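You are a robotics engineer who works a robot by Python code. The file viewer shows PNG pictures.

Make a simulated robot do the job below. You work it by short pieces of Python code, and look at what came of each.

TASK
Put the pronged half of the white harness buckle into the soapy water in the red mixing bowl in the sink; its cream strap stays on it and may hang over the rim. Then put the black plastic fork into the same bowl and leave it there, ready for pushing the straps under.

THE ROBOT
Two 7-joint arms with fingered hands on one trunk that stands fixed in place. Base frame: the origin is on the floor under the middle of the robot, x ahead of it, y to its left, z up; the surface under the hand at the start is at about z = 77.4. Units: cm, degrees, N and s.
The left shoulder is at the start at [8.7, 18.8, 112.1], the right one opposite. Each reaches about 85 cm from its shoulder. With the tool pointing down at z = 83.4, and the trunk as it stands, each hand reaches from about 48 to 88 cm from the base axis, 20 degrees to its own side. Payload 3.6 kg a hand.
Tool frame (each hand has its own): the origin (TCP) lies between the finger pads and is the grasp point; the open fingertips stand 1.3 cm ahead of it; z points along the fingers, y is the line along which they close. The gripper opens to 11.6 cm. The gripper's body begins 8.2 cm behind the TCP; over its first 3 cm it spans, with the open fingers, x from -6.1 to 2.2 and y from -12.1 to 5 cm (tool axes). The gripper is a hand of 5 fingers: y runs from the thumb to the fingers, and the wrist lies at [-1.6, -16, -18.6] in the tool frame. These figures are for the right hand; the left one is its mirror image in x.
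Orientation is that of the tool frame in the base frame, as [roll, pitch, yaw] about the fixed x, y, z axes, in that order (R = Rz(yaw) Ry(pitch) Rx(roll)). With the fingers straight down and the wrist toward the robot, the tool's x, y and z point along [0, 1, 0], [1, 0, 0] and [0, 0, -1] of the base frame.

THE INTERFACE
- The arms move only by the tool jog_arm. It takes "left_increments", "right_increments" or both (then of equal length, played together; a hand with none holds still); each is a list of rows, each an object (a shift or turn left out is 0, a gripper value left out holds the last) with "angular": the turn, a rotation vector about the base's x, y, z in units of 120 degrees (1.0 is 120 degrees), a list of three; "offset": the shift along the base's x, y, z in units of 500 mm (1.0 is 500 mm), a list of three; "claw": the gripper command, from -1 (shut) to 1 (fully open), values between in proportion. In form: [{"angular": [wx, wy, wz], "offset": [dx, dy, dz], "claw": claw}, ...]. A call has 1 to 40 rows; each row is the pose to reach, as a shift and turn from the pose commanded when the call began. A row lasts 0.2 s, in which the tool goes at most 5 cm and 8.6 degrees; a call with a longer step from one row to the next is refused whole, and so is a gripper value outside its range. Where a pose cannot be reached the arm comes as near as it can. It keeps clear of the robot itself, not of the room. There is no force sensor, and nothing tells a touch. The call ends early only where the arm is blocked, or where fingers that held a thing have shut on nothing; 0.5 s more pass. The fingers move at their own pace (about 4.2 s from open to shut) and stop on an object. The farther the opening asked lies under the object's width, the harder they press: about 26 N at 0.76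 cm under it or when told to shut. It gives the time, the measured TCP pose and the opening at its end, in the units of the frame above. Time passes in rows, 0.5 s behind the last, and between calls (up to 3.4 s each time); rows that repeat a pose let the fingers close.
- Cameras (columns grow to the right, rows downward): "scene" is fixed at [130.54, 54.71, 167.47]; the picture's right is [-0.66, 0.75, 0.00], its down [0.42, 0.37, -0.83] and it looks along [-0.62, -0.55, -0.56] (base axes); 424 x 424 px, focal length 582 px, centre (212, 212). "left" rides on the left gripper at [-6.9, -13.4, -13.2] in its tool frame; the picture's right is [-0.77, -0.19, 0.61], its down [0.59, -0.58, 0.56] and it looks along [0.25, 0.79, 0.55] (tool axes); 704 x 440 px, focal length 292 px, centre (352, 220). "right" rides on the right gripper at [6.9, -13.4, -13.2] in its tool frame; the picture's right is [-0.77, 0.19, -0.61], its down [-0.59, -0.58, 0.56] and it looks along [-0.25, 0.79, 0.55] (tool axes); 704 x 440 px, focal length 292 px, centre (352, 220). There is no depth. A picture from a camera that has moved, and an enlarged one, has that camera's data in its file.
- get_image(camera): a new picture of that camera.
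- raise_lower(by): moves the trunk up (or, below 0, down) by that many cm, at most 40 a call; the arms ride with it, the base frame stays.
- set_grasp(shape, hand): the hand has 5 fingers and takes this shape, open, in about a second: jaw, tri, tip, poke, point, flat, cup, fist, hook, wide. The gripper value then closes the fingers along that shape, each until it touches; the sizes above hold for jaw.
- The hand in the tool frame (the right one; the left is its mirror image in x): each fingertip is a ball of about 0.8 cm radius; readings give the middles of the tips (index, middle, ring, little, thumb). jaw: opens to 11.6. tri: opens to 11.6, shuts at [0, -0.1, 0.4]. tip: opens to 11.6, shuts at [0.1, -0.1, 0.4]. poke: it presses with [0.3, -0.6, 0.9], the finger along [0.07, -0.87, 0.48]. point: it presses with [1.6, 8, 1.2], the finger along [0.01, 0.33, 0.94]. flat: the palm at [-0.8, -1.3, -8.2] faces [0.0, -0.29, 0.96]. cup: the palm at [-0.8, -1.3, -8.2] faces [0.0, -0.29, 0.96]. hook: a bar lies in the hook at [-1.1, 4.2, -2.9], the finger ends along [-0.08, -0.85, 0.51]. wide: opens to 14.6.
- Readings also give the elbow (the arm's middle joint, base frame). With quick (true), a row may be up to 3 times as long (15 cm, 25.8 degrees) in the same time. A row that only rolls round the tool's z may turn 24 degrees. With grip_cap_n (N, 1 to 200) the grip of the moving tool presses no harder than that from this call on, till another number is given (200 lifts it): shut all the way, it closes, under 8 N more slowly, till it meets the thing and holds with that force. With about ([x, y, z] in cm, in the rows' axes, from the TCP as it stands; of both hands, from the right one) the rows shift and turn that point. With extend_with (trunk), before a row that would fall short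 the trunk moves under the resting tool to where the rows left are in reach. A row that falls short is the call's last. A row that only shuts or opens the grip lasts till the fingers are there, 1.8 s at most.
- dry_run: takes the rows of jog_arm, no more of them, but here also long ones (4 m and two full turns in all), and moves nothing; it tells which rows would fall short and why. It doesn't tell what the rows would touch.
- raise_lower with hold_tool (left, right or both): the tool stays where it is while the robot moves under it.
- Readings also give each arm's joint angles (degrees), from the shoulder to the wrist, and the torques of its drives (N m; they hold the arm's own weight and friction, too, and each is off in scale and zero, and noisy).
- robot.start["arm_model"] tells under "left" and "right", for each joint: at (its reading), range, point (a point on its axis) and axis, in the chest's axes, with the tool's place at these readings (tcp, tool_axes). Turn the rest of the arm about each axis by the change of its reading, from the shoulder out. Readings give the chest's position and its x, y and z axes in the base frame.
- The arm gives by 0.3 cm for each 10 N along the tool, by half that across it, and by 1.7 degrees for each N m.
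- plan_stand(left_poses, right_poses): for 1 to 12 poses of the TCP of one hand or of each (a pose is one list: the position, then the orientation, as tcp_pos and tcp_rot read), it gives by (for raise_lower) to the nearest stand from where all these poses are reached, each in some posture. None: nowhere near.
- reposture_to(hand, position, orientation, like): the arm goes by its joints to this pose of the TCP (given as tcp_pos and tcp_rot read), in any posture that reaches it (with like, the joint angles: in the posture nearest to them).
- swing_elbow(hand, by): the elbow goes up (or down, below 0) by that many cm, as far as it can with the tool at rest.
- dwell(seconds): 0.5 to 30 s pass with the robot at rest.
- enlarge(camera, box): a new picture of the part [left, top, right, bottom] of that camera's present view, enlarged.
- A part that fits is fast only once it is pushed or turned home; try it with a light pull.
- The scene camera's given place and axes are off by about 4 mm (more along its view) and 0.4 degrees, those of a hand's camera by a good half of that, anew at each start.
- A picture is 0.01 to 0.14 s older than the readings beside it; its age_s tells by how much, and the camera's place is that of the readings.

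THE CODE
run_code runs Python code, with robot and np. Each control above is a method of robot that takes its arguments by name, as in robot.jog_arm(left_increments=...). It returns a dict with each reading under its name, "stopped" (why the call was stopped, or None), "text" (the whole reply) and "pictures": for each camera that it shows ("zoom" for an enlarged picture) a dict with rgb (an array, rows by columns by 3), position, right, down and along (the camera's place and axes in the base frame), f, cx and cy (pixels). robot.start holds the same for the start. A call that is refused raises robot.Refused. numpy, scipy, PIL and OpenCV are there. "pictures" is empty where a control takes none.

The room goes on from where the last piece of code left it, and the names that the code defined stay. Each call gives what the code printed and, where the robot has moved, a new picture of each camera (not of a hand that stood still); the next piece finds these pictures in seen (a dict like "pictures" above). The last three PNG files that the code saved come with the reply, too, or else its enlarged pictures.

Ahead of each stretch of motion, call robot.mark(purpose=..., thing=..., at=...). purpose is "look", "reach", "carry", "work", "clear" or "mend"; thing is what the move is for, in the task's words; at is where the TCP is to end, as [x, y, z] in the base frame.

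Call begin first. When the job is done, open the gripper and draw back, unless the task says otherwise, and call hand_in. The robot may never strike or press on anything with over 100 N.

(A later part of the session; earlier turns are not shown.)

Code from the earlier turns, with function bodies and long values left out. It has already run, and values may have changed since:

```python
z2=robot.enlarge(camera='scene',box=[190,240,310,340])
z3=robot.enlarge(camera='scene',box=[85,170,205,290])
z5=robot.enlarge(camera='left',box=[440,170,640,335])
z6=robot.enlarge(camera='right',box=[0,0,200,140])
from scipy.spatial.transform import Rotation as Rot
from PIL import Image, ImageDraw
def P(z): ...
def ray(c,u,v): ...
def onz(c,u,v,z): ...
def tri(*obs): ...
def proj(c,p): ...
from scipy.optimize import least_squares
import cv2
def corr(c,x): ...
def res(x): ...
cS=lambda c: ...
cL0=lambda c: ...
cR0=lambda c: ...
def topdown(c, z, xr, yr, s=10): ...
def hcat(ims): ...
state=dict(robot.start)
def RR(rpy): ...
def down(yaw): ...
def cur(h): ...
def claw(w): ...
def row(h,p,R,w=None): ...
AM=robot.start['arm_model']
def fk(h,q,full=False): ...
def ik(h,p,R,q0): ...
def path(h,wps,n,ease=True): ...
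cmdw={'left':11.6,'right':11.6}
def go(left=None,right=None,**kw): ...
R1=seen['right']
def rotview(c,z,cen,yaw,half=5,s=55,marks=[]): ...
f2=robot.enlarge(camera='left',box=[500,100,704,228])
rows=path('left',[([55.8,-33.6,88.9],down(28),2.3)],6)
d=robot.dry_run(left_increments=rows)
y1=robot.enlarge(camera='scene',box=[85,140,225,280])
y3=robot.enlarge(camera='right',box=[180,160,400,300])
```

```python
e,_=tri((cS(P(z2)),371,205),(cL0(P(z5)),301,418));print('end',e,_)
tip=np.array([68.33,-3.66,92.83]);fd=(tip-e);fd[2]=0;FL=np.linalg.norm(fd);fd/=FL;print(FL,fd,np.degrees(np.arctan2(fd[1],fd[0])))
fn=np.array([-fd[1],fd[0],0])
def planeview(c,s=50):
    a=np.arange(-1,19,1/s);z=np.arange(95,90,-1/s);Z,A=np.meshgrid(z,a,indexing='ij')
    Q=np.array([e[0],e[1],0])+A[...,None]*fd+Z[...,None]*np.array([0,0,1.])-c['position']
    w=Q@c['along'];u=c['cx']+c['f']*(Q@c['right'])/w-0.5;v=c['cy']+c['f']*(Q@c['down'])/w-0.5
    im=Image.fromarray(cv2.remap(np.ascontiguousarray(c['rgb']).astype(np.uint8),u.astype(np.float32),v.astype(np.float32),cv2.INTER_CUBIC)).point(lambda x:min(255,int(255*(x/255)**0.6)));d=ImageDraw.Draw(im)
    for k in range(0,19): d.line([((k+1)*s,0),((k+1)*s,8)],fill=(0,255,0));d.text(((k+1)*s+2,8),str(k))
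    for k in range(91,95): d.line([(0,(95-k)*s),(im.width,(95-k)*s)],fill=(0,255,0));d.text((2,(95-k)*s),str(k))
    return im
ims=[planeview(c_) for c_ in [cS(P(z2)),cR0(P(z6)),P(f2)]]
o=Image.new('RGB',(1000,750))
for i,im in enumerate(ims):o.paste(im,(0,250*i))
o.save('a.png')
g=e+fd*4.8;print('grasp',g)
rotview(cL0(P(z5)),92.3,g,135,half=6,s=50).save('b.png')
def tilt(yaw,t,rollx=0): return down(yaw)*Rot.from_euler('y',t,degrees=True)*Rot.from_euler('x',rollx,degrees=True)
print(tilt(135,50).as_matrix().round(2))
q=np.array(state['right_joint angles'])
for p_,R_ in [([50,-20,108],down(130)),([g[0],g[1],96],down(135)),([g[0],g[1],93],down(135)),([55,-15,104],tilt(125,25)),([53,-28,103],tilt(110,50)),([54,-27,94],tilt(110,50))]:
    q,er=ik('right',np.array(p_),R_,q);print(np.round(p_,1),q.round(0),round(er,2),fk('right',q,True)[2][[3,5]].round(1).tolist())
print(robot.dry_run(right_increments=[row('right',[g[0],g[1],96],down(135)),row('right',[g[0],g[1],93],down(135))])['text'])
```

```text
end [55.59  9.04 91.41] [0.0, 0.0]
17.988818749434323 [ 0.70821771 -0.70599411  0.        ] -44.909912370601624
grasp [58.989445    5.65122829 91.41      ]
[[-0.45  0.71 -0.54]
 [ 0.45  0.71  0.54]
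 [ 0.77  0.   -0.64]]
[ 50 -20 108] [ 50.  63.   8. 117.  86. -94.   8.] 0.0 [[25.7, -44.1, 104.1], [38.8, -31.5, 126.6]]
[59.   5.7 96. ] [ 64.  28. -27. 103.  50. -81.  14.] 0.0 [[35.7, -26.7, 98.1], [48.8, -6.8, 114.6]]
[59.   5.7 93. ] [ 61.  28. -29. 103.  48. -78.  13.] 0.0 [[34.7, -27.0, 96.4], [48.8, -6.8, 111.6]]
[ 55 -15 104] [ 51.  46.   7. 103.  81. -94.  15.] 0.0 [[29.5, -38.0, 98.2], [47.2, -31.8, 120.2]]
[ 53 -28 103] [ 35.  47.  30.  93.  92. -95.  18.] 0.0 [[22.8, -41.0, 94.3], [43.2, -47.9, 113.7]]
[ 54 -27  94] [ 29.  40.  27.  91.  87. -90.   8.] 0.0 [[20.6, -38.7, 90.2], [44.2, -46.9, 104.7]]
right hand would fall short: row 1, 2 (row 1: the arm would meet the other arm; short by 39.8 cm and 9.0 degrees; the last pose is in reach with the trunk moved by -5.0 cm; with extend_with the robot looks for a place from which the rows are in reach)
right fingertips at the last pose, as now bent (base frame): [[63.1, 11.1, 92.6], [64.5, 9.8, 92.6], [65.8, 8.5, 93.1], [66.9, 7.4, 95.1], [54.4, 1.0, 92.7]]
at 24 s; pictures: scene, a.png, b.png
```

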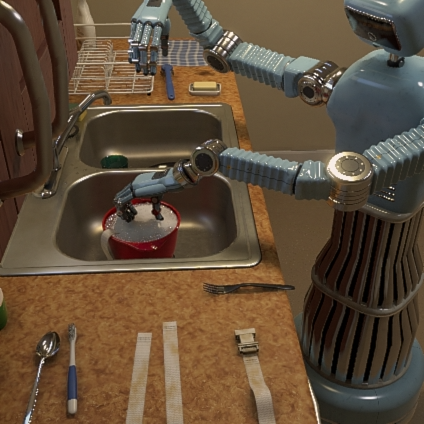

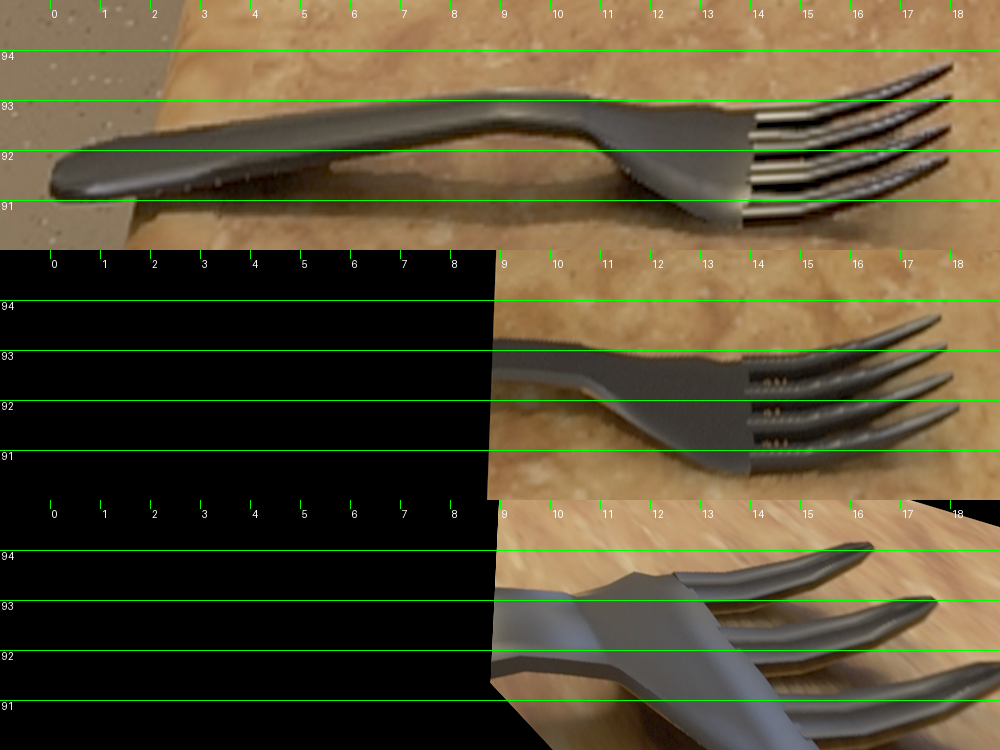

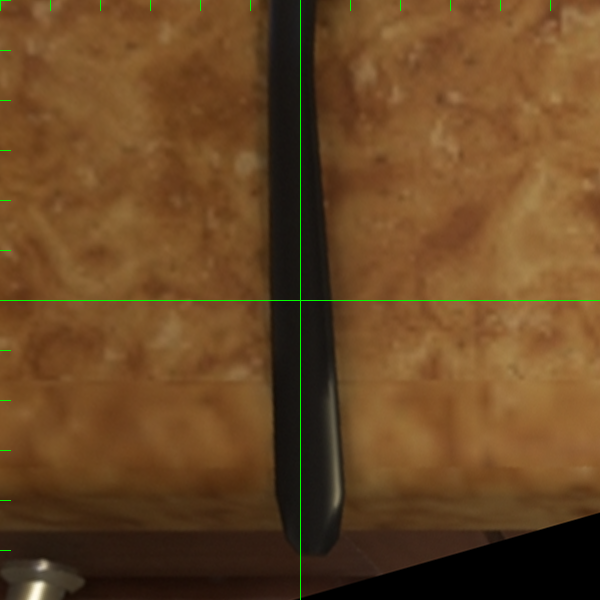

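```python
p,R=cur('left')
rows=path('left',[(p+[0,0.3,7],R,5.0),([58,-20,106],down(35),7),([60,30,108],down(60),11.6)],24)
d=robot.dry_run(left_increments=rows);print(d['text'])
if 'every row' in d['text']:
    robot.mark(purpose='clear',thing='pronged half of the white harness buckle',at=[60,30,108])
    r=go(rows)
def scan(h,p,R,q0,zs=range(90,125,4)):
    rg=np.array(AM[h]['range'])
    for ze in zs:
        def f(q):
            a,b,pts=fk(h,q,True);return np.r_[a-p,np.degrees((b*R.inv()).as_rotvec())*0.3,(pts[3][2]-ze)*0.05]
        s=least_squares(f,np.clip(q0,rg[:,0]+.1,rg[:,1]-.1),bounds=(rg[:,0],rg[:,1]))
        print('  ',ze,s.x.round(0),np.linalg.norm(s.fun[:6]).round(2),fk(h,s.x,True)[2][[3,4,5]].round(0).tolist())
q=np.array([50,60,0,100,70,-85,10.])
g=e+fd*5.9
for p_,R_ in [([g[0],g[1],92.8],down(135)),([56,-26.5,94],tilt(90,50)),([53.5,-27.5,94],tilt(115,50))]:
    print(p_);scan('right',np.array(p_),R_,q)
```

```text
left max step 4.22 cm 2.1 deg
every row is in reach
left fingertips at the last pose, as now bent (base frame): [[62.3, 27.4, 107.5], [63.2, 29.0, 107.4], [64.1, 30.5, 108.0], [65.2, 31.8, 109.5], [57.0, 31.5, 107.4]]
time: 29.3
left_tcp_pos: [59.67, 29.82, 108.02]
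left_tcp_rot: [-179.9, 0.5, 60.0]
left_gripper_width: 11.62
left_shape: jaw
left_fingertips: [[-0.9, 6.58, 0.42], [0.92, 6.53, 0.56], [2.62, 6.62, 0.04], [4.3, 6.24, -1.65], [0.14, -6.62, 0.35]]
left_joint angles: [64.6, 87.8, -30.5, 92.3, 102.8, -63.7, -6.8]
left_joint torques: [12.81, 8.95, 6.19, -0.96, 0.07, 1.04, 0.03]
left_elbow: [20.79, 47.16, 115.97]
right_tcp_pos: [35.87, -48.14, 117.97]
right_tcp_rot: [180.0, 0.1, 119.7]
right_gripper_width: 11.58
right_shape: jaw
right_fingertips: [[0.92, 6.6, 0.54], [-0.92, 6.61, 0.52], [-2.84, 6.56, -0.01], [-4.43, 6.64, -2.01], [-0.06, -6.69, 0.4]]
right_joint angles: [0.6, 88.5, 67.0, 83.3, 109.5, -106.5, -23.2]
right_joint torques: [2.85, 16.47, 6.0, 1.81, 0.49, 1.57, -0.03]
right_elbow: [7.97, -50.54, 112.68]
left joints allow a turn about the tool's z of: [50.0, -150.0]
trunk travel left (down, up): [-30.6, 45.7]
chest position: [4.72, -0.02, 111.24]
chest axes: [[0.9879, 0.0, -0.155], [0.0, 1.0, 0.0002], [0.155, -0.0002, 0.9879]]
[np.float64(59.76848448233232), np.float64(4.874634778208755), 92.8]
   90 [ 54.  -4.   2. 101.  22. -98. -17.] 0.0 [[31.0, -13.0, 90.0], [38.0, -11.0, 96.0], [50.0, -8.0, 111.0]]
   94 [ 58.  21. -21. 101.  43. -83.   6.] 0.0 [[34.0, -24.0, 94.0], [41.0, -19.0, 99.0], [50.0, -8.0, 111.0]]
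   98 [ 63.  32. -32. 101.  51. -74.  15.] 0.0 [[35.0, -29.0, 98.0], [41.0, -22.0, 102.0], [50.0, -8.0, 111.0]]
   102 [ 68.  40. -43. 102.  56. -66.  21.] 0.0 [[36.0, -31.0, 102.0], [42.0, -24.0, 104.0], [50.0, -8.0, 111.0]]
   106 [ 75.  45. -53. 102.  60. -58.  27.] 0.0 [[36.0, -33.0, 106.0], [42.0, -25.0, 107.0], [50.0, -8.0, 111.0]]
   110 [ 82.  50. -64. 102.  63. -50.  32.] 0.0 [[37.0, -33.0, 110.0], [43.0, -26.0, 110.0], [50.0, -8.0, 111.0]]
   114 [ 91.  52. -76. 102.  65. -42.  37.] 0.0 [[37.0, -33.0, 114.0], [43.0, -26.0, 113.0], [50.0, -8.0, 111.0]]
   118 [100.  54. -89. 103.  67. -34.  43.] 0.0 [[37.0, -33.0, 118.0], [43.0, -25.0, 116.0], [50.0, -8.0, 111.0]]
   122 [ 110.   53. -102.  103.   67.  -26.   50.] 0.0 [[36.0, -31.0, 122.0], [42.0, -24.0, 119.0], [50.0, -8.0, 111.0]]
[56, -26.5, 94]
   90 [ 18.  45.  20. 107.  77. -67.  31.] 0.0 [[15.0, -41.0, 90.0], [24.0, -43.0, 94.0], [40.0, -42.0, 105.0]]
   94 [ 14.  55.  13. 107.  84. -55.  33.] 0.0 [[13.0, -45.0, 94.0], [23.0, -45.0, 97.0], [40.0, -42.0, 105.0]]
   98 [ 12.  65.   7. 107.  91. -45.  33.] 0.0 [[12.0, -47.0, 98.0], [22.0, -47.0, 99.0], [40.0, -42.0, 105.0]]
   102 [ 11.  73.   0. 107.  98. -36.  32.] 0.0 [[12.0, -49.0, 102.0], [22.0, -48.0, 102.0], [40.0, -42.0, 105.0]]
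   106 [ 12.  82.  -7. 107. 107. -27.  29.] 0.0 [[12.0, -50.0, 106.0], [22.0, -49.0, 105.0], [40.0, -42.0, 105.0]]
   110 [ 16.  89. -18. 107. 121. -19.  20.] 0.0 [[13.0, -50.0, 110.0], [22.0, -49.0, 108.0], [40.0, -42.0, 105.0]]
   114 [ 28.  97. -36. 108. 148. -13.  -3.] 0.0 [[14.0, -50.0, 114.0], [23.0, -49.0, 111.0], [40.0, -42.0, 105.0]]
   118 [ 38.  99. -48. 109. 164. -11. -17.] 0.02 [[14.0, -50.0, 116.0], [23.0, -49.0, 112.0], [40.0, -42.0, 105.0]]
   122 [ 39.  99. -49. 109. 164. -11. -17.] 0.04 [[14.0, -50.0, 116.0], [23.0, -49.0, 112.0], [40.0, -42.0, 105.0]]
[53.5, -27.5, 94]
   90 [  35.   34.   34.   86.   82. -102.    2.] 0.0 [[24.0, -36.0, 90.0], [31.0, -41.0, 93.0], [45.0, -48.0, 105.0]]
   94 [ 27.  51.  16.  85. 102. -82.   2.] 0.0 [[19.0, -43.0, 94.0], [28.0, -46.0, 96.0], [45.0, -48.0, 105.0]]
   98 [ 25.  62.   5.  85. 115. -71.  -2.] 0.0 [[17.0, -46.0, 98.0], [27.0, -48.0, 99.0], [45.0, -48.0, 105.0]]
   102 [ 25.  71.  -6.  85. 128. -62.  -8.] 0.0 [[17.0, -48.0, 102.0], [26.0, -50.0, 102.0], [45.0, -48.0, 105.0]]
   106 [ 28.  80. -19.  85. 141. -56. -15.] 0.0 [[17.0, -49.0, 106.0], [26.0, -51.0, 105.0], [45.0, -48.0, 105.0]]
   110 [ 36.  87. -36.  86. 155. -51. -25.] 0.0 [[17.0, -49.0, 110.0], [26.0, -51.0, 108.0], [45.0, -48.0, 105.0]]
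   114 [ 45.  91. -50.  86. 164. -49. -31.] 0.01 [[18.0, -49.0, 112.0], [27.0, -51.0, 110.0], [45.0, -48.0, 105.0]]
   118 [ 45.  91. -50.  87. 164. -49. -31.] 0.03 [[18.0, -49.0, 112.0], [27.0, -51.0, 110.0], [45.0, -48.0, 105.0]]
   122 [ 45.  91. -50.  87. 164. -49. -31.] 0.05 [[18.0, -49.0, 112.0], [27.0, -51.0, 110.0], [45.0, -48.0, 105.0]]
at 29 s; pictures: scene, left
```

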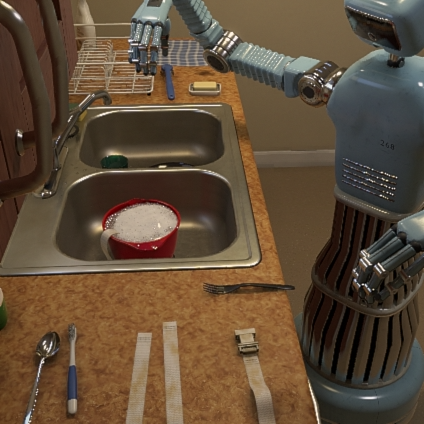

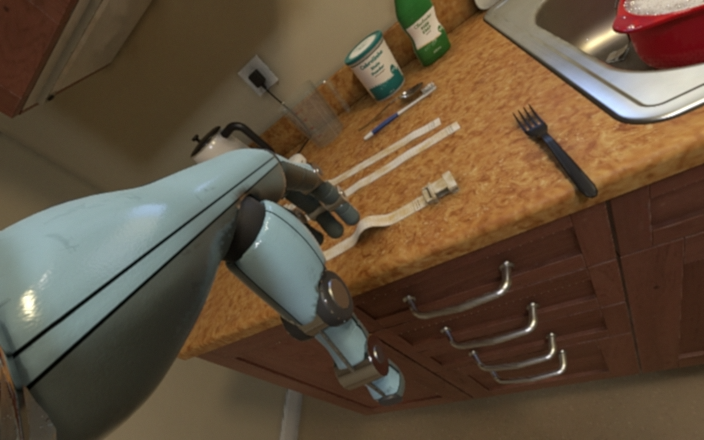

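```python
Rg=tilt(134,-3)
rows=path('right',[([54,-10,106],down(131),4.5),([g[0],g[1],96.8],Rg,3.0)],22)
d=robot.dry_run(right_increments=rows);print(d['text'])
if 'every row' in d['text']:
    robot.mark(purpose='reach',thing='black plastic fork',at=[float(g[0]),float(g[1]),92.8])
    r=go(right=rows)
    y1=robot.enlarge(camera='scene',box=[195,215,305,325])
    y2=robot.enlarge(camera='left',box=[480,70,680,210])
    y3=robot.enlarge(camera='right',box=[200,180,520,440])
```

```text
right max step 3.79 cm 0.9 deg
right hand would fall short: row 17, 18, 19, 20, 21, 22 (row 17: joint 1, 2 at its end (1 is at the shoulder); short by 0.7 cm and 0.0 degrees; another posture of the arm reaches the last pose; with extend_with the robot looks for a place from which the rows are in reach)
right fingertips at the last pose, as now bent (base frame): [[64.0, 10.2, 96.3], [65.3, 8.8, 96.4], [66.6, 7.6, 97.0], [67.6, 6.5, 99.1], [55.1, 0.3, 96.4]]
at 29 s; pictures: scene
```

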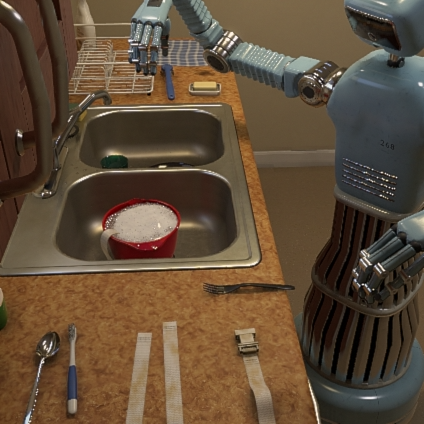

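```python
q0=np.array(state['right_joint angles'])
q1,er=ik('right',np.array([g[0],g[1],103]),Rg,np.array([80,52,-50,102,68,-62,28.]));print(q1.round(0),er)
for s in np.linspace(0,1,9):
    a,b,pts=fk('right',q0+(q1-q0)*s,True);print(a.round(1),b.as_euler('xyz',degrees=True).round(0),pts[3].round(0))
cands={
'a':[([50,-33,112],down(110),8),([57,-8,104],down(125),4.5),([g[0],g[1],96.8],Rg,3.0)],
'b':[([48,-30,106],down(118),8),([57,-6,101],down(128),4.5),([g[0],g[1],96.8],Rg,3.0)],
'c':[([50,-33,111],down(100),8),([57,-8,103],down(118),4.5),([g[0],g[1],96.8],Rg,3.0)],
'd':[([56,-8,103],down(122),4.5),([g[0],g[1],96.8],Rg,3.0)],
}
for k,w in cands.items():
    print(k,robot.dry_run(right_increments=path('right',w,24))['text'].split('\n')[0])
```

```text
[ 87.  48. -51. 101.  68. -66.  28.] 0.00017791839541290394
[ 36.  -48.1 117.9] [-180.    0.  120.] [  8. -51. 113.]
[ 40.8 -47.1 113.6] [180.  -6. 115.] [ 11. -50. 110.]
[ 46.2 -43.9 109.7] [-179.  -11.  112.] [ 14. -50. 107.]
[ 51.6 -38.6 106.7] [-178.  -14.  112.] [ 18. -48. 105.]
[ 56.4 -31.3 104.8] [-178.  -15.  114.] [ 23. -46. 105.]
[ 59.9 -22.5 103.9] [-178.  -13.  117.] [ 27. -43. 105.]
[ 61.7 -13.  103.7] [-178.  -10.  122.] [ 31. -40. 107.]
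[ 61.5  -3.6 103.6] [-179.   -4.  128.] [ 35. -36. 109.]
[ 59.8   4.9 103. ] [180.   3. 134.] [ 37. -32. 113.]
right max step 3.66 cm 2.5 deg
a right hand would fall short: row 19, 20, 21, 22, 23, 24 (row 19: joint 1, 2 at its end (1 is at the shoulder); short by 2.3 cm and 1.0 degrees; another posture of the arm reaches the last pose; with extend_with the robot looks for a place from which the rows are in reach)
right max step 3.56 cm 1.7 deg
b right hand would fall short: row 19, 20, 21, 22, 23, 24 (row 19: joint 1, 2 at its end (1 is at the shoulder); short by 1.6 cm and 1.0 degrees; another posture of the arm reaches the last pose; with extend_with the robot looks for a place from which the rows are in reach)
right max step 3.64 cm 3.1 deg
c right hand would fall short: row 19, 20, 21, 22, 23, 24 (row 19: joint 1, 2 at its end (1 is at the shoulder); short by 2.4 cm and 2.0 degrees; another posture of the arm reaches the last pose; with extend_with the robot looks for a place from which the rows are in reach)
right max step 3.48 cm 2.3 deg
d right hand would fall short: row 19, 20, 21, 22, 23, 24 (row 19: joint 1, 2 at its end (1 is at the shoulder); short by 2.0 cm and 1.0 degrees; another posture of the arm reaches the last pose; with extend_with the robot looks for a place from which the rows are in reach)
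at 29 s; pictures: scene
```

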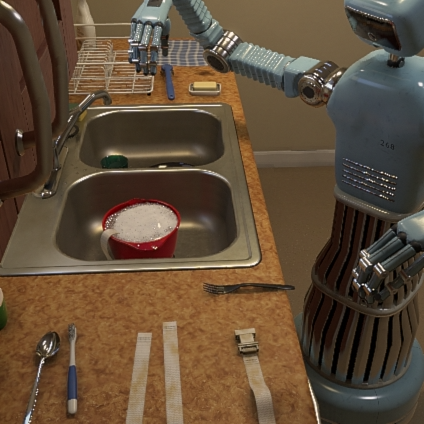

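```python
q1,er=ik('right',np.array([g[0],g[1],102]),Rg,np.array([76,46,-42,102,64,-70,25.]));print(q1.round(0),er,fk('right',q1,True)[2][3])
robot.mark(purpose='reach',thing='black plastic fork',at=[float(g[0]),float(g[1]),92.8])
try:
    r=robot.reposture_to(hand='right',position=[float(g[0]),float(g[1]),102.0],orientation=[float(a) for a in Rg.as_euler('xyz',degrees=True)],like=[float(a) for a in q1])
    state.update({k:v for k,v in r.items() if k!='pictures'});print(r['text'])
    print(robot.dry_run(right_increments=path('right',[([g[0],g[1],92.8],Rg,3.0)],14))['text'])
except robot.Refused as ex: print('refused',ex)
```

```text
[ 81.  43. -43. 102.  63. -72.  25.] 0.00010945867871890956 [ 37.63702454 -30.73491956 108.9273956 ]
time: 32.8
left_tcp_pos: [59.69, 29.83, 107.98]
left_tcp_rot: [-179.9, 0.5, 60.0]
left_gripper_width: 11.62
left_shape: jaw
left_fingertips: [[-0.9, 6.58, 0.42], [0.88, 6.63, 0.5], [2.62, 6.62, 0.04], [4.51, 6.64, -1.97], [0.14, -6.62, 0.35]]
left_joint angles: [64.3, 87.6, -30.0, 92.3, 102.4, -63.9, -6.7]
left_joint torques: [12.41, 9.12, 6.4, -1.31, 0.21, 1.12, -0.03]
left_elbow: [21.26, 47.29, 115.68]
right_tcp_pos: [59.82, 4.97, 101.85]
right_tcp_rot: [-179.8, 2.6, 133.7]
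right_gripper_width: 11.58
right_shape: jaw
right_fingertips: [[0.92, 6.6, 0.54], [-0.92, 6.61, 0.52], [-2.84, 6.56, -0.01], [-4.43, 6.64, -2.01], [-0.06, -6.69, 0.4]]
right_joint angles: [80.4, 42.2, -42.2, 101.5, 62.4, -73.0, 24.7]
right_joint torques: [11.15, 6.46, 10.39, 2.58, -0.25, 1.63, -0.02]
right_elbow: [37.57, -30.76, 108.53]
trunk travel left (down, up): [-30.6, 45.7]
chest position: [4.61, 0.07, 111.35]
chest axes: [[0.988, -0.0002, -0.1546], [0.0002, 1.0, -0.0002], [0.1546, 0.0002, 0.988]]
right max step 0.87 cm 0.1 deg
every row is in reach
right fingertips at the last pose, as now bent (base frame): [[63.8, 10.0, 92.4], [65.2, 8.7, 92.5], [66.4, 7.4, 93.1], [67.4, 6.3, 95.2], [54.9, 0.1, 92.5]]
at 33 s; pictures: scene, right
```

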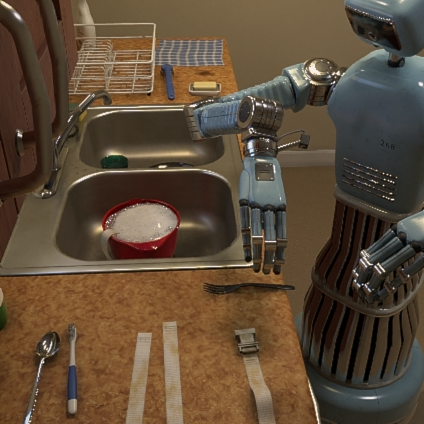

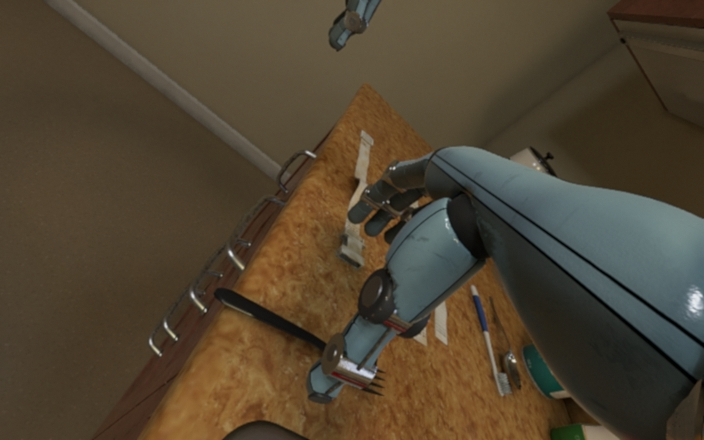

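```python
R2=seen['right']
print(proj(R2,[g[0],g[1],92.38]),proj(R2,e),tri((R2,215,292),(cL0(P(z5)),301,418),(cS(P(z2)),371,205)))
r=go(right=path('right',[([g[0],g[1],94.6],Rg,2.8)],14))
y1=robot.enlarge(camera='scene',box=[195,215,305,325])
y2=robot.enlarge(camera='left',box=[480,70,680,210])
y3=robot.enlarge(camera='right',box=[220,190,460,370])
```

```text
[276.64001577 324.40290253] [210.93319225 292.29349872] (array([55.7 ,  9.03, 91.49]), [0.17, 0.13, 0.06])
right max step 0.7 cm 0.1 deg
time: 36.0
left_tcp_pos: [59.68, 29.84, 107.99]
left_tcp_rot: [-179.9, 0.5, 60.1]
left_gripper_width: 11.62
left_shape: jaw
left_fingertips: [[-0.9, 6.58, 0.42], [0.88, 6.63, 0.5], [2.62, 6.62, 0.04], [4.51, 6.64, -1.97], [0.14, -6.62, 0.35]]
left_joint angles: [64.3, 87.6, -30.0, 92.3, 102.4, -63.9, -6.7]
left_joint torques: [12.65, 9.56, 6.4, -1.39, 0.16, 1.13, 0.01]
left_elbow: [21.26, 47.29, 115.68]
right_tcp_pos: [59.8, 4.71, 94.76]
right_tcp_rot: [179.8, 3.3, 134.2]
right_gripper_width: 2.63
right_shape: jaw
right_fingertips: [[0.92, 2.22, 0.47], [-0.99, 2.36, 0.51], [-2.7, 2.29, -0.05], [-4.43, 2.45, -1.62], [-0.01, -2.3, 0.33]]
right_joint angles: [72.1, 41.6, -45.3, 103.8, 55.1, -66.7, 24.5]
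right_joint torques: [10.97, 5.35, 9.94, 2.99, -0.3, 1.53, -0.07]
right_elbow: [36.17, -31.12, 104.57]
right joints allow a turn about the tool's z of: [120.0, -70.0]
trunk travel left (down, up): [-30.6, 45.7]
chest position: [4.61, 0.07, 111.35]
chest axes: [[0.988, 0.0, -0.1546], [0.0, 1.0, -0.0002], [0.1546, 0.0002, 0.988]]
at 36 s; pictures: scene, right, 080_zoom.png, 081_zoom.png, 082_zoom.png
```

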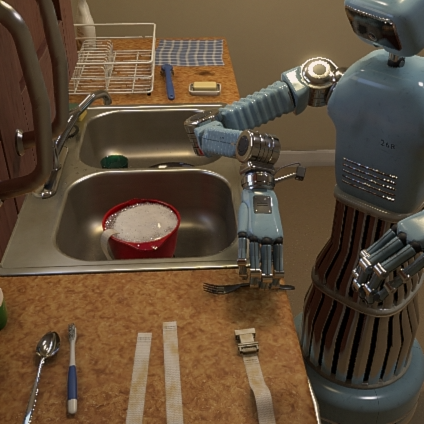

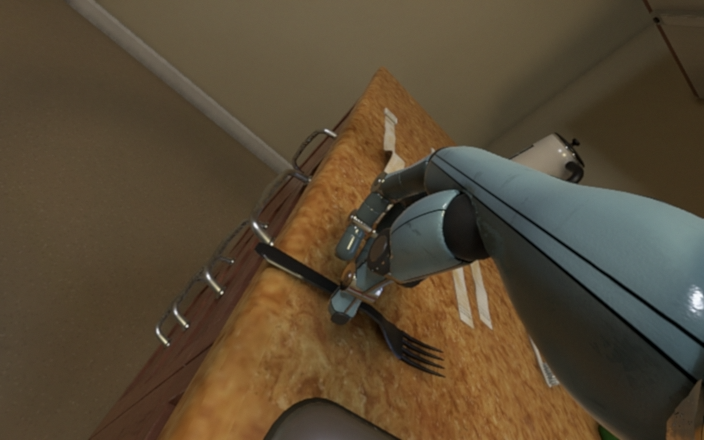

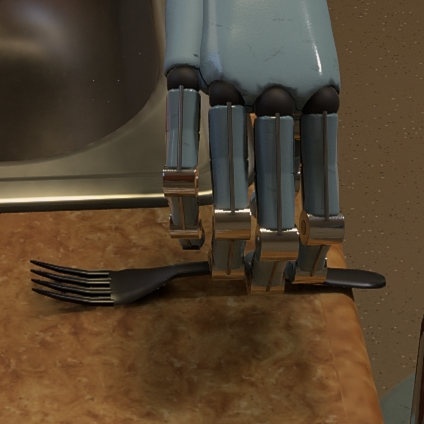

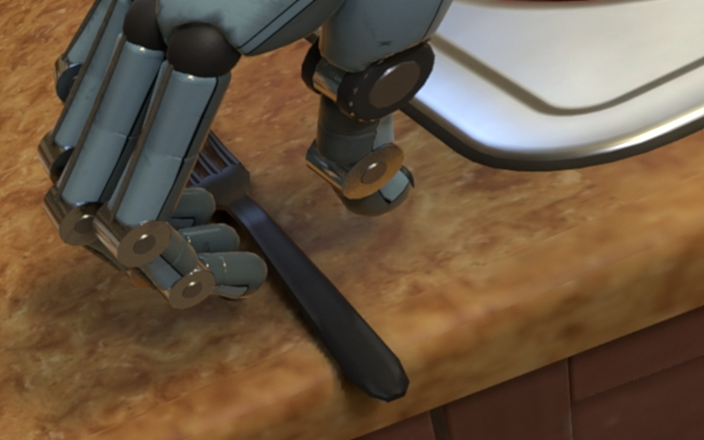

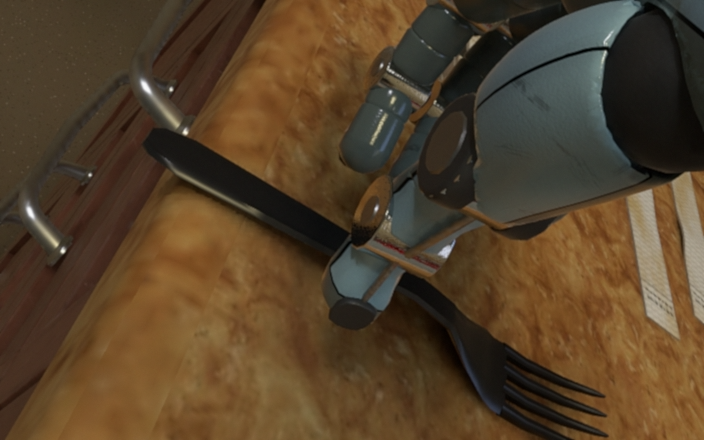

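```python
prof=[(0,91.45),(2,91.75),(4,92.05),(5.9,92.36),(7,92.55),(9,92.8),(10.5,92.72),(12,92.2),(14,91.72),(15,91.8),(18,92.8)]
FP=np.array([[e[0]+fd[0]*s,e[1]+fd[1]*s,z] for s,z in prof])
def overlay(c_,h,pts):
    p,R=cur(h)
    im=Image.fromarray(c_['rgb'].astype(np.uint8)).point(lambda x:int(255*(x/255)**0.7));d=ImageDraw.Draw(im)
    for t in state[h+'_fingertips']:
        w=p+R.apply(t);u,v=proj(c_,w);r_=0.8*c_['f']/((w-c_['position'])@c_['along']);d.ellipse([u-r_,v-r_,u+r_,v+r_],outline=(0,255,255))
    for w in pts:
        u,v=proj(c_,w);d.ellipse([u-2,v-2,u+2,v+2],fill=(255,0,0))
    return im
overlay(P(y2),'right',FP).save('a.png');overlay(P(y3),'right',FP).save('b.png');overlay(cS(P(y1)),'right',FP).save('c.png')
p,R=cur('right');print(seen['right']['position']-R.apply([6.9,-13.4,-13.2]),fk('right',state['right_joint angles'])[0])
```

```text
[59.72989619  4.56279035 94.75585726] [59.65952066  4.84327656 94.80957984]
at 36 s; pictures: a.png, b.png, c.png
```

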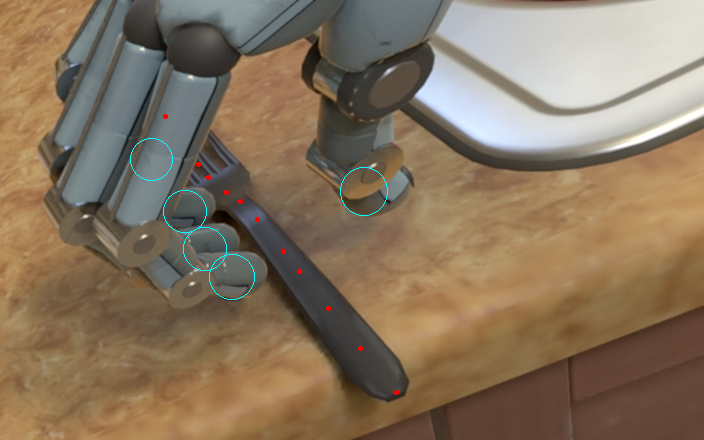

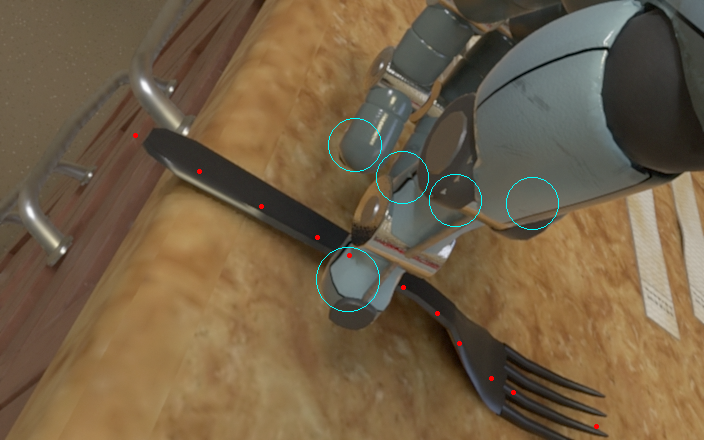

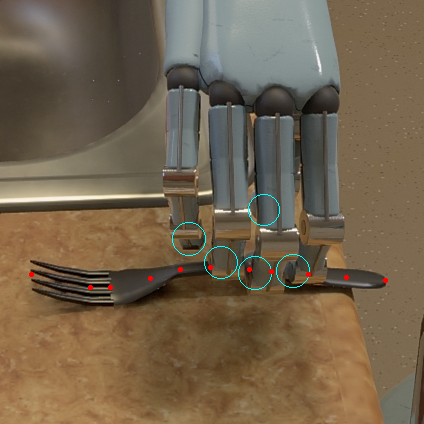

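```python
p,R=cur('right')
goal=p+[0.1,0.25,-1.88]
robot.mark(purpose='reach',thing='black plastic fork',at=[float(a) for a in goal])
rows=path('right',[(goal,R,2.8)],4)
rows+= [dict(rows[-1],claw=-1.0)]*3
r=go(right=rows,grip_cap_n=12)
y1=robot.enlarge(camera='scene',box=[195,215,305,325])
y2=robot.enlarge(camera='left',box=[480,70,680,210])
y3=robot.enlarge(camera='right',box=[220,190,460,370])
```

```text
right max step 0.6 cm 0.0 deg
time: 38.8
left_tcp_pos: [59.66, 29.84, 107.99]
left_tcp_rot: [-179.9, 0.5, 60.1]
left_gripper_width: 11.62
left_shape: jaw
left_fingertips: [[-0.9, 6.58, 0.42], [0.88, 6.63, 0.5], [2.62, 6.62, 0.04], [4.51, 6.64, -1.97], [0.14, -6.62, 0.35]]
left_joint angles: [64.3, 87.6, -30.0, 92.3, 102.4, -63.9, -6.7]
left_joint torques: [12.64, 9.37, 6.47, -1.22, 0.19, 1.13, -0.03]
left_elbow: [21.26, 47.29, 115.68]
right_tcp_pos: [59.86, 5.04, 93.02]
right_tcp_rot: [179.7, 3.3, 134.2]
right_gripper_width: 1.24
right_shape: jaw
right_fingertips: [[0.94, 0.98, 0.34], [-0.96, 0.98, 0.42], [-2.74, 0.67, -0.11], [-4.33, 0.68, -1.59], [-0.02, -1.31, 0.4]]
right_joint angles: [70.4, 40.8, -46.3, 103.3, 53.1, -65.2, 24.4]
right_joint torques: [10.6, 5.5, 9.17, 3.35, -0.37, 1.24, -0.07]
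right_elbow: [35.92, -31.34, 103.4]
right joints allow a turn about the tool's z of: [120.0, -70.0]
trunk travel left (down, up): [-30.6, 45.7]
chest position: [4.6, 0.07, 111.35]
chest axes: [[0.988, 0.0, -0.1545], [0.0, 1.0, -0.0002], [0.1545, 0.0002, 0.988]]
at 39 s; pictures: scene, right, 085_zoom.png, 086_zoom.png, 087_zoom.png
```

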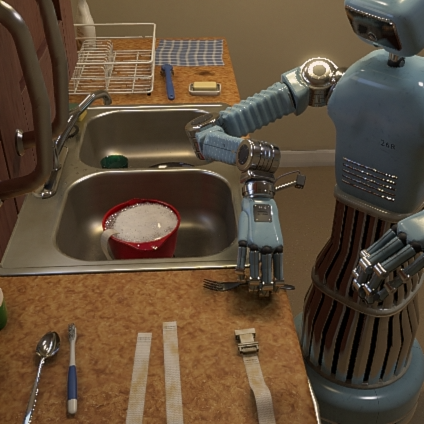

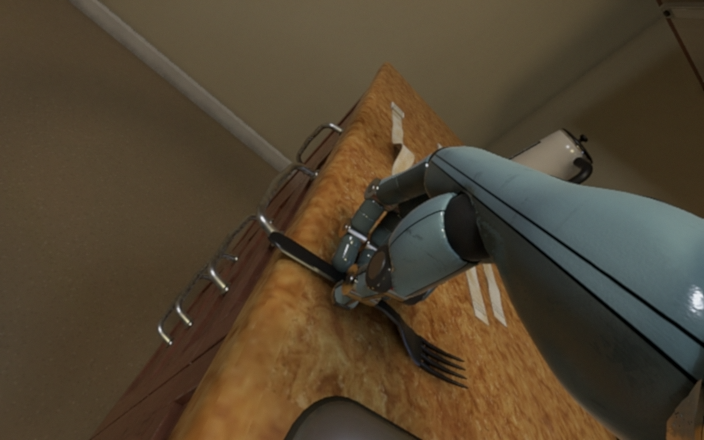

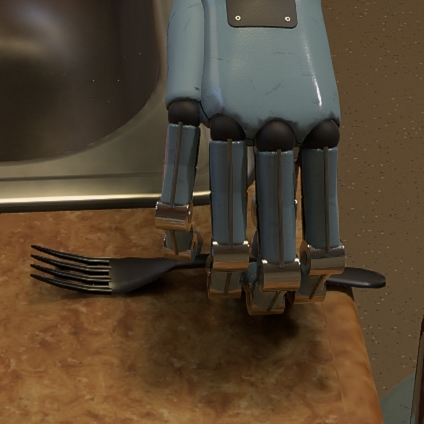

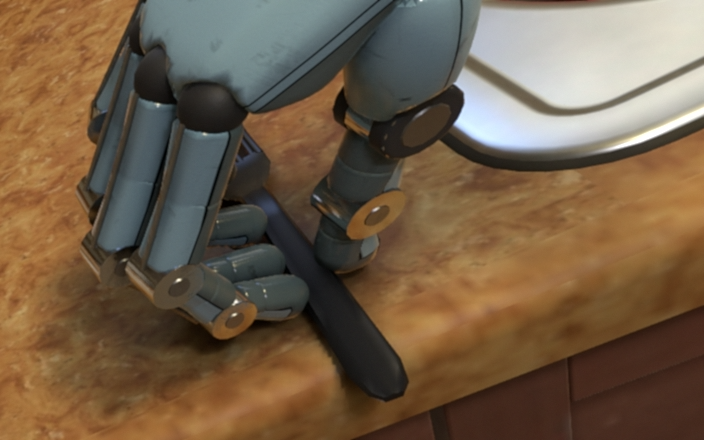

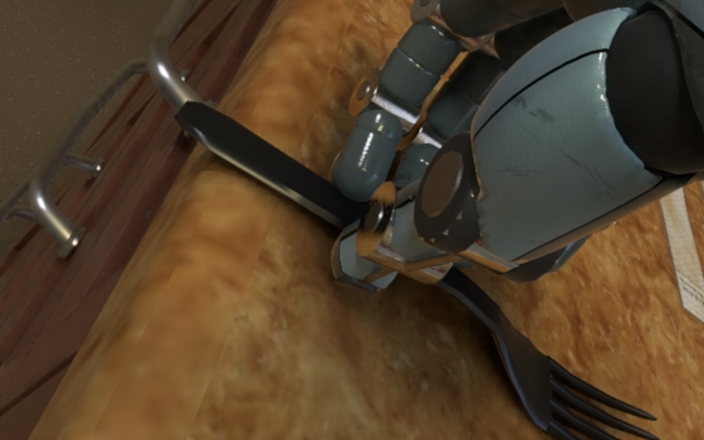

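```python
p,R=cur('right');cmdw['right']=0
robot.mark(purpose='carry',thing='black plastic fork',at=[54.5,-28.5,93])
r=go(right=path('right',[(p+[-0.2,-0.8,5],R,0)],5))
y1=robot.enlarge(camera='scene',box=[195,205,305,315])
y2=robot.enlarge(camera='left',box=[490,50,704,190])
y3=robot.enlarge(camera='right',box=[240,200,490,400])
```

```text
right max step 1.35 cm 0.0 deg
time: 40.3
left_tcp_pos: [59.68, 29.84, 107.98]
left_tcp_rot: [-179.9, 0.5, 59.9]
left_gripper_width: 11.62
left_shape: jaw
left_fingertips: [[-0.9, 6.58, 0.42], [0.88, 6.63, 0.5], [2.62, 6.62, 0.04], [4.51, 6.64, -1.97], [0.14, -6.62, 0.35]]
left_joint angles: [64.3, 87.6, -30.0, 92.3, 102.4, -63.9, -6.7]
left_joint torques: [12.54, 9.73, 6.35, -1.33, 0.17, 1.13, -0.05]
left_elbow: [21.26, 47.29, 115.68]
right_tcp_pos: [59.65, 4.22, 97.88]
right_tcp_rot: [179.8, 3.3, 134.2]
right_gripper_width: 1.21
right_shape: jaw
right_fingertips: [[0.78, 0.76, 0.4], [-1.06, 1.04, 0.49], [-2.75, 0.53, -0.09], [-4.33, 0.68, -1.59], [0.02, -0.94, 0.21]]
right_joint angles: [74.7, 42.8, -43.1, 103.9, 58.6, -69.5, 23.9]
right_joint torques: [11.75, 5.36, 10.14, 2.75, -0.33, 1.47, -0.06]
right_elbow: [36.62, -31.75, 105.95]
right joints allow a turn about the tool's z of: [120.0, -70.0]
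trunk travel left (down, up): [-30.6, 45.7]
chest position: [4.62, 0.07, 111.35]
chest axes: [[0.988, -0.0001, -0.1547], [0.0, 1.0, -0.0002], [0.1547, 0.0002, 0.988]]
at 40 s; pictures: scene, right, 090_zoom.png, 091_zoom.png, 092_zoom.png
```

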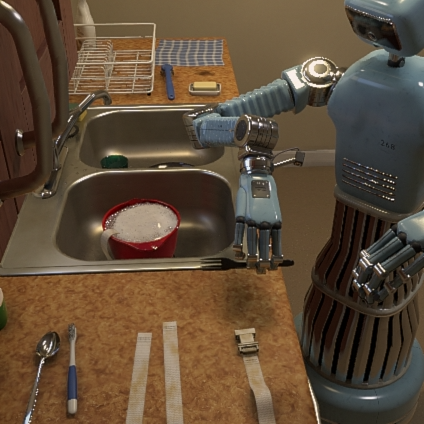

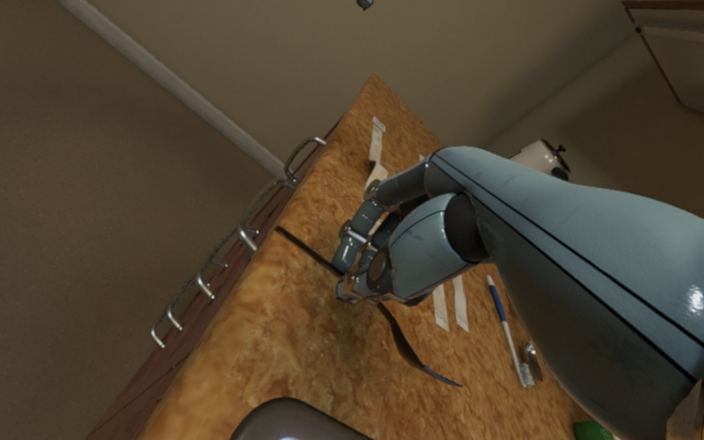

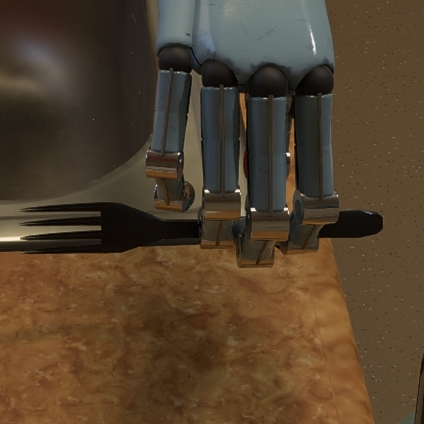

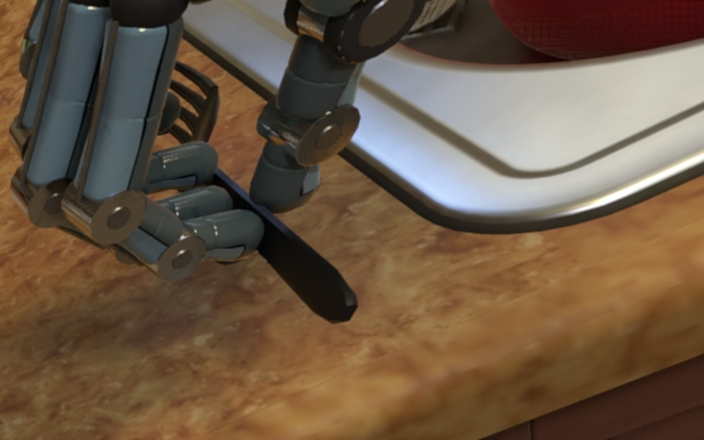

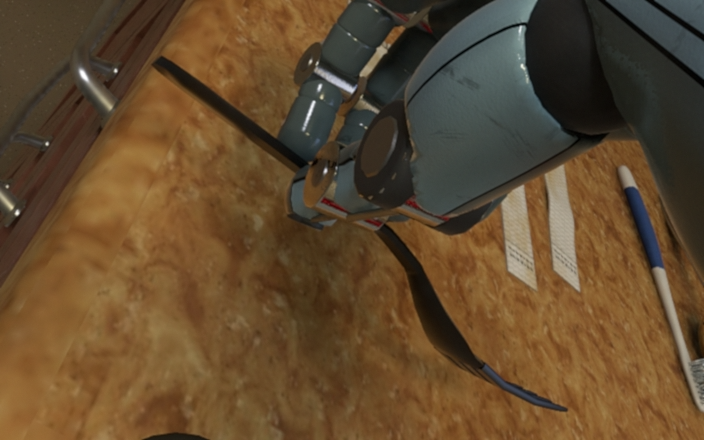

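```python
p,R=cur('right')
E,_1=tri((cS(P(y1)),383,221),(P(y2),352,316),(P(y3),156,61))
T,_2=tri((cS(P(y1)),19,230),(P(y3),567,410))
N,_3=tri((cS(P(y1)),102,227),(P(y3),480,369))
Et,Tt,Nt=[R.inv().apply(a-p) for a in (E,T,N)]
print(E,_1,T,_2,N,_3,np.linalg.norm(E-T));print(Et.round(2),Tt.round(2),Nt.round(2))
# bowl profile check
BC=np.array([57.5,-33.5])
ims=[]
for c_ in [cS(P(z3)),R1]:
    im=Image.fromarray(c_['rgb'].astype(np.uint8)).point(lambda x:int(255*(x/255)**0.7));k=1
    if c_ is R1: k=3;im=im.resize((im.width*3,im.height*3),Image.BICUBIC)
    d=ImageDraw.Draw(im)
    for r_,z_,col in [(9.2,88.9,(0,255,0)),(8.0,83,(255,255,0)),(7.0,79,(0,255,255)),(6,77.5,(255,0,255))]:
        d.line([tuple(k*proj(c_,[BC[0]+r_*np.cos(a),BC[1]+r_*np.sin(a),z_])) for a in np.linspace(0,2*np.pi,60)],fill=col)
    if c_ is R1: im=im.crop((600,540,1020,960))
    ims.append(im)
hcat(ims).save('a.png')
handpts={'little tip':[-4.4,0.7,-1.6],'little dip':[-5.6,3.6,-2.2],'little pip':[-6.1,4.0,-4.5],'little mcp':[-6.1,0.5,-8],'palm edge':[-6.1,-9,-13],'ring tip':[-2.75,0.5,-0.1],'ring dip':[-3.6,4,-0.5],'wrist':[-1.6,-16,-18.6],'end':Et,'tines':Tt}
for yaw,t,pos in [(105,52,[55.8,-28.2,93.0]),(105,45,[55.8,-28.2,92.5]),(105,60,[55.8,-28.2,93.8])]:
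    Rp=tilt(yaw,t);print(yaw,t)
    for k,v in handpts.items():
        w=np.array(pos)+Rp.apply(v);print('  ',k,w.round(1),'r',np.linalg.norm(w[:2]-BC).round(1))
```

```text
[55.5   8.23 97.29] [0.07, 0.27, 0.28] [67.53 -5.67 97.07] [0.53, 0.53] [64.34 -3.02 96.7 ] [0.53, 0.53] 18.384213336447118
[ 5.79 -0.18  0.26] [-12.52  -1.25   1.53] [-8.38 -1.69  1.66]
105 52
   little tip [ 57.5 -31.9  90.5] r 1.6
   little dip [ 60.6 -32.3  89.9] r 3.4
   little pip [ 61.6 -34.2  91. ] r 4.1
   little mcp [ 58.9 -37.8  93.1] r 4.5
   palm edge [ 50.7 -44.1  96.2] r 12.5
   ring tip [ 56.7 -29.8  90.9] r 3.8
   ring dip [ 60.3 -29.7  90.5] r 4.8
   wrist [ 44.4 -47.5 103.2] r 19.1
   end [ 54.7 -24.6  97.4] r 9.3
   tines [ 56.3 -34.8  82.2] r 1.8
105 45
   little tip [ 57.6 -32.1  90.5] r 1.4
   little dip [ 60.7 -32.6  90.1] r 3.3
   little pip [ 61.6 -34.4  91.4] r 4.2
   little mcp [ 58.9 -37.7  93.8] r 4.4
   palm edge [ 50.6 -43.6  97.4] r 12.2
   ring tip [ 56.8 -30.   90.6] r 3.6
   ring dip [ 60.4 -30.   90.3] r 4.6
   wrist [ 44.  -46.1 104.5] r 18.5
   end [ 54.5 -24.1  96.4] r 9.8
   tines [ 56.6 -36.   82.6] r 2.7
105 60
   little tip [ 57.4 -31.5  90.8] r 2.0
   little dip [ 60.5 -31.8  90.1] r 3.4
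   little pip [ 61.5 -33.9  90.8] r 4.0
   little mcp [ 58.9 -37.7  92.5] r 4.4
   palm edge [ 50.8 -44.4  95. ] r 12.7
   ring tip [ 56.7 -29.5  91.5] r 4.1
   ring dip [ 60.2 -29.3  90.9] r 5.0
   wrist [ 44.7 -48.7 101.7] r 19.8
   end [ 54.8 -25.2  98.7] r 8.7
   tines [ 55.9 -33.3  82.2] r 1.6
at 40 s; pictures: a.png
```

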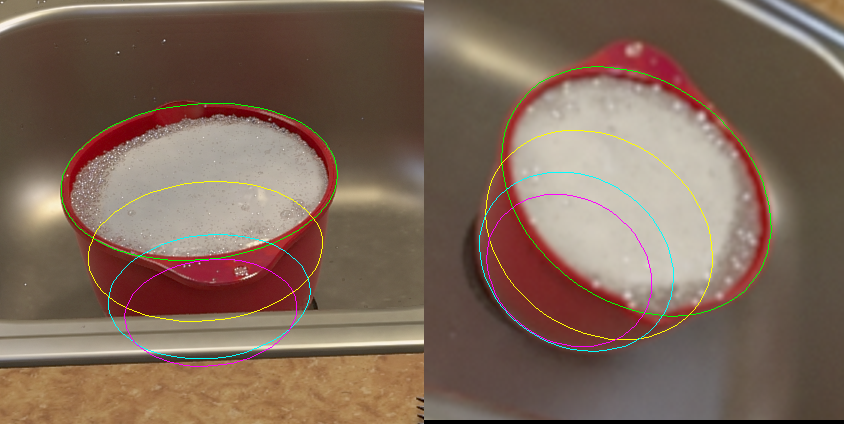

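```python
rows=path('right',[([56.5,-9,103.5],tilt(119,20),0),([55.0,-23.5,101.0],tilt(105,50),0)],16)
p,R=cur('right')
for rw in rows[1::2]:
    pp=p+50*np.array(rw['offset']);Rr_=Rot.from_rotvec(np.radians(120*np.array(rw['angular'])))*R
    w=pp+Rr_.apply(Tt);print(pp.round(1),w.round(1),np.linalg.norm(w[:2]-BC).round(1))
d=robot.dry_run(right_increments=rows+[row('right',[55.6,-26.45,92.1],tilt(105,50),0)]);print(d['text'])
if 'every row' in d['text']:
    robot.mark(purpose='carry',thing='black plastic fork',at=[55.6,-26.45,92.1])
    r=go(right=rows)
    y1=robot.enlarge(camera='scene',box=[85,110,255,280])
```

```text
right max step 2.42 cm 5.0 deg
[59.1  2.2 99.2] [66.5 -8.  97.6] 27.1
[ 58.1  -1.2 101.2] [ 64.6 -11.7  98.4] 22.9
[ 57.1  -5.6 103. ] [ 62.4 -16.2  98.5] 18.0
[ 56.3 -10.2 103.5] [ 60.4 -20.5  97.3] 13.3
[ 55.7 -14.7 103.4] [ 58.5 -24.3  95.6] 9.2
[ 55.3 -18.7 102.8] [ 57.  -27.3  93.6] 6.2
[ 55.1 -21.8 101.8] [ 56.  -29.4  91.7] 4.4
[ 55.  -23.5 101. ] [ 55.6 -30.5  90.4] 3.6
every row is in reach
right fingertips at the last pose, as now bent (base frame): [[56.1, -25.4, 92.4], [56.6, -26.4, 91.0], [56.5, -28.1, 90.1], [57.3, -30.2, 89.8], [54.7, -26.5, 92.0]]
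time: 44.0
left_tcp_pos: [59.67, 29.81, 108.0]
left_tcp_rot: [-179.9, 0.5, 59.9]
left_gripper_width: 11.62
left_shape: jaw
left_fingertips: [[-0.9, 6.58, 0.42], [0.88, 6.63, 0.5], [2.62, 6.62, 0.04], [4.51, 6.64, -1.97], [0.14, -6.62, 0.35]]
left_joint angles: [64.4, 87.6, -29.9, 92.3, 102.5, -64.0, -6.7]
left_joint torques: [12.62, 9.76, 6.3, -1.05, 0.16, 1.11, 0.0]
left_elbow: [21.08, 47.29, 115.56]
right_tcp_pos: [54.96, -23.48, 101.0]
right_tcp_rot: [180.0, -49.9, 105.2]
right_gripper_width: 1.09
right_shape: jaw
right_fingertips: [[0.8, 0.56, 0.46], [-0.98, 0.71, 0.29], [-2.64, 0.43, -0.21], [-4.33, 0.68, -1.59], [-0.01, -1.0, 0.27]]
right_joint angles: [25.6, 67.6, 5.3, 100.6, 106.8, -59.3, 22.1]
right_joint torques: [7.46, 12.23, 9.38, 3.51, 0.63, 1.65, -0.2]
right_elbow: [16.96, -47.31, 100.87]
right joints allow a turn about the tool's z of: [120.0, -70.0]
trunk travel left (down, up): [-30.6, 45.7]
chest position: [4.67, 0.01, 111.27]
chest axes: [[0.9879, 0.0, -0.1553], [0.0, 1.0, 0.0], [0.1553, 0.0, 0.9879]]
at 44 s; pictures: scene, right, 096_zoom.png
```

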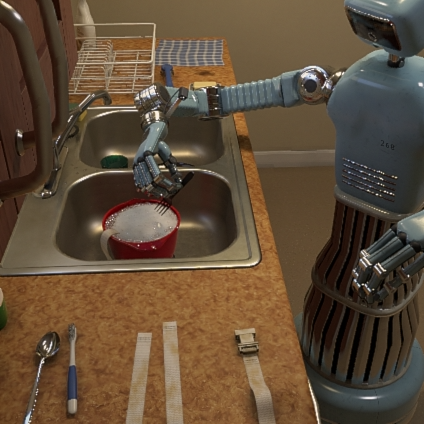

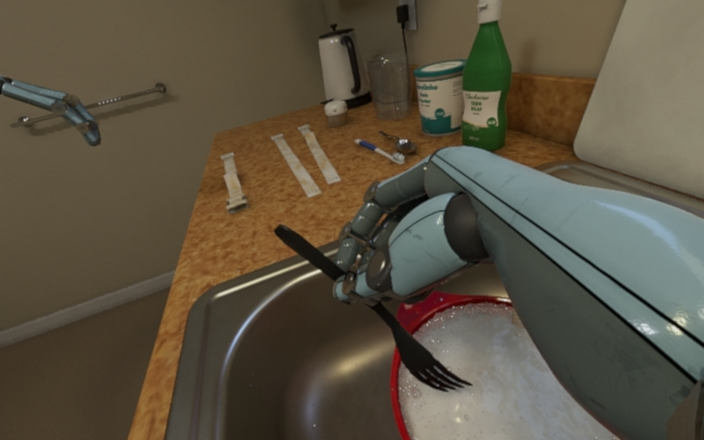

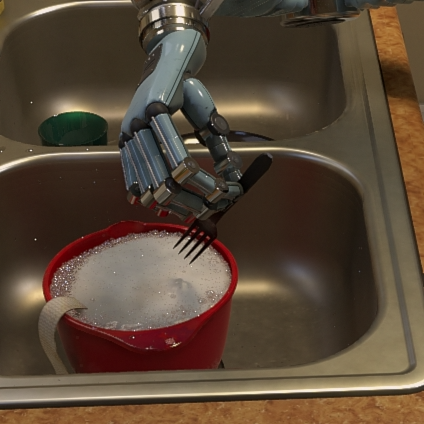

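```python
p,R=cur('right')
T,_2=tri((cS(P(y1)),182,256),(seen['right'],459,388));E,_1=tri((cS(P(y1)),269,155),(seen['right'],276,227))
Et,Tt=[R.inv().apply(a-p) for a in (E,T)];print(T,_2,E,_1,Et.round(2),Tt.round(2))
robot.mark(purpose='carry',thing='black plastic fork',at=[55.6,-26.45,92.1])
r=robot.swing_elbow(hand='right',by=7);state.update({k:v for k,v in r.items() if k!='pictures'});print(r['text'])
```

```text
[ 54.92 -30.63  91.1 ] [0.15, 0.15] [ 53.65 -20.13 105.49] [0.12, 0.12] [ 5.74 -0.39 -0.16] [-12.01  -1.91   1.11]
time: 44.8
left_tcp_pos: [59.67, 29.82, 107.98]
left_tcp_rot: [-179.9, 0.5, 60.0]
left_gripper_width: 11.62
left_shape: jaw
left_fingertips: [[-0.9, 6.58, 0.42], [0.88, 6.63, 0.5], [2.62, 6.62, 0.04], [4.51, 6.64, -1.97], [0.14, -6.62, 0.35]]
left_joint angles: [64.3, 87.6, -30.0, 92.3, 102.4, -63.9, -6.7]
left_joint torques: [12.54, 9.36, 6.53, -1.16, 0.2, 1.03, -0.03]
left_elbow: [20.99, 47.61, 115.86]
right_tcp_pos: [55.05, -23.52, 100.96]
right_tcp_rot: [180.0, -49.9, 105.2]
right_gripper_width: 1.09
right_shape: jaw
right_fingertips: [[0.8, 0.56, 0.46], [-0.98, 0.71, 0.29], [-2.64, 0.43, -0.21], [-4.33, 0.68, -1.59], [-0.01, -1.0, 0.27]]
right_joint angles: [26.3, 81.9, -8.6, 100.6, 123.8, -45.2, 13.6]
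right_joint torques: [6.48, 13.2, 10.97, 2.2, 0.65, 1.45, -0.2]
right_elbow: [15.78, -48.98, 107.56]
trunk travel left (down, up): [-30.6, 45.7]
chest position: [4.6, 0.07, 111.46]
chest axes: [[0.988, 0.0, -0.1545], [0.0, 1.0, -0.0001], [0.1545, 0.0001, 0.988]]
at 45 s; pictures: scene
```

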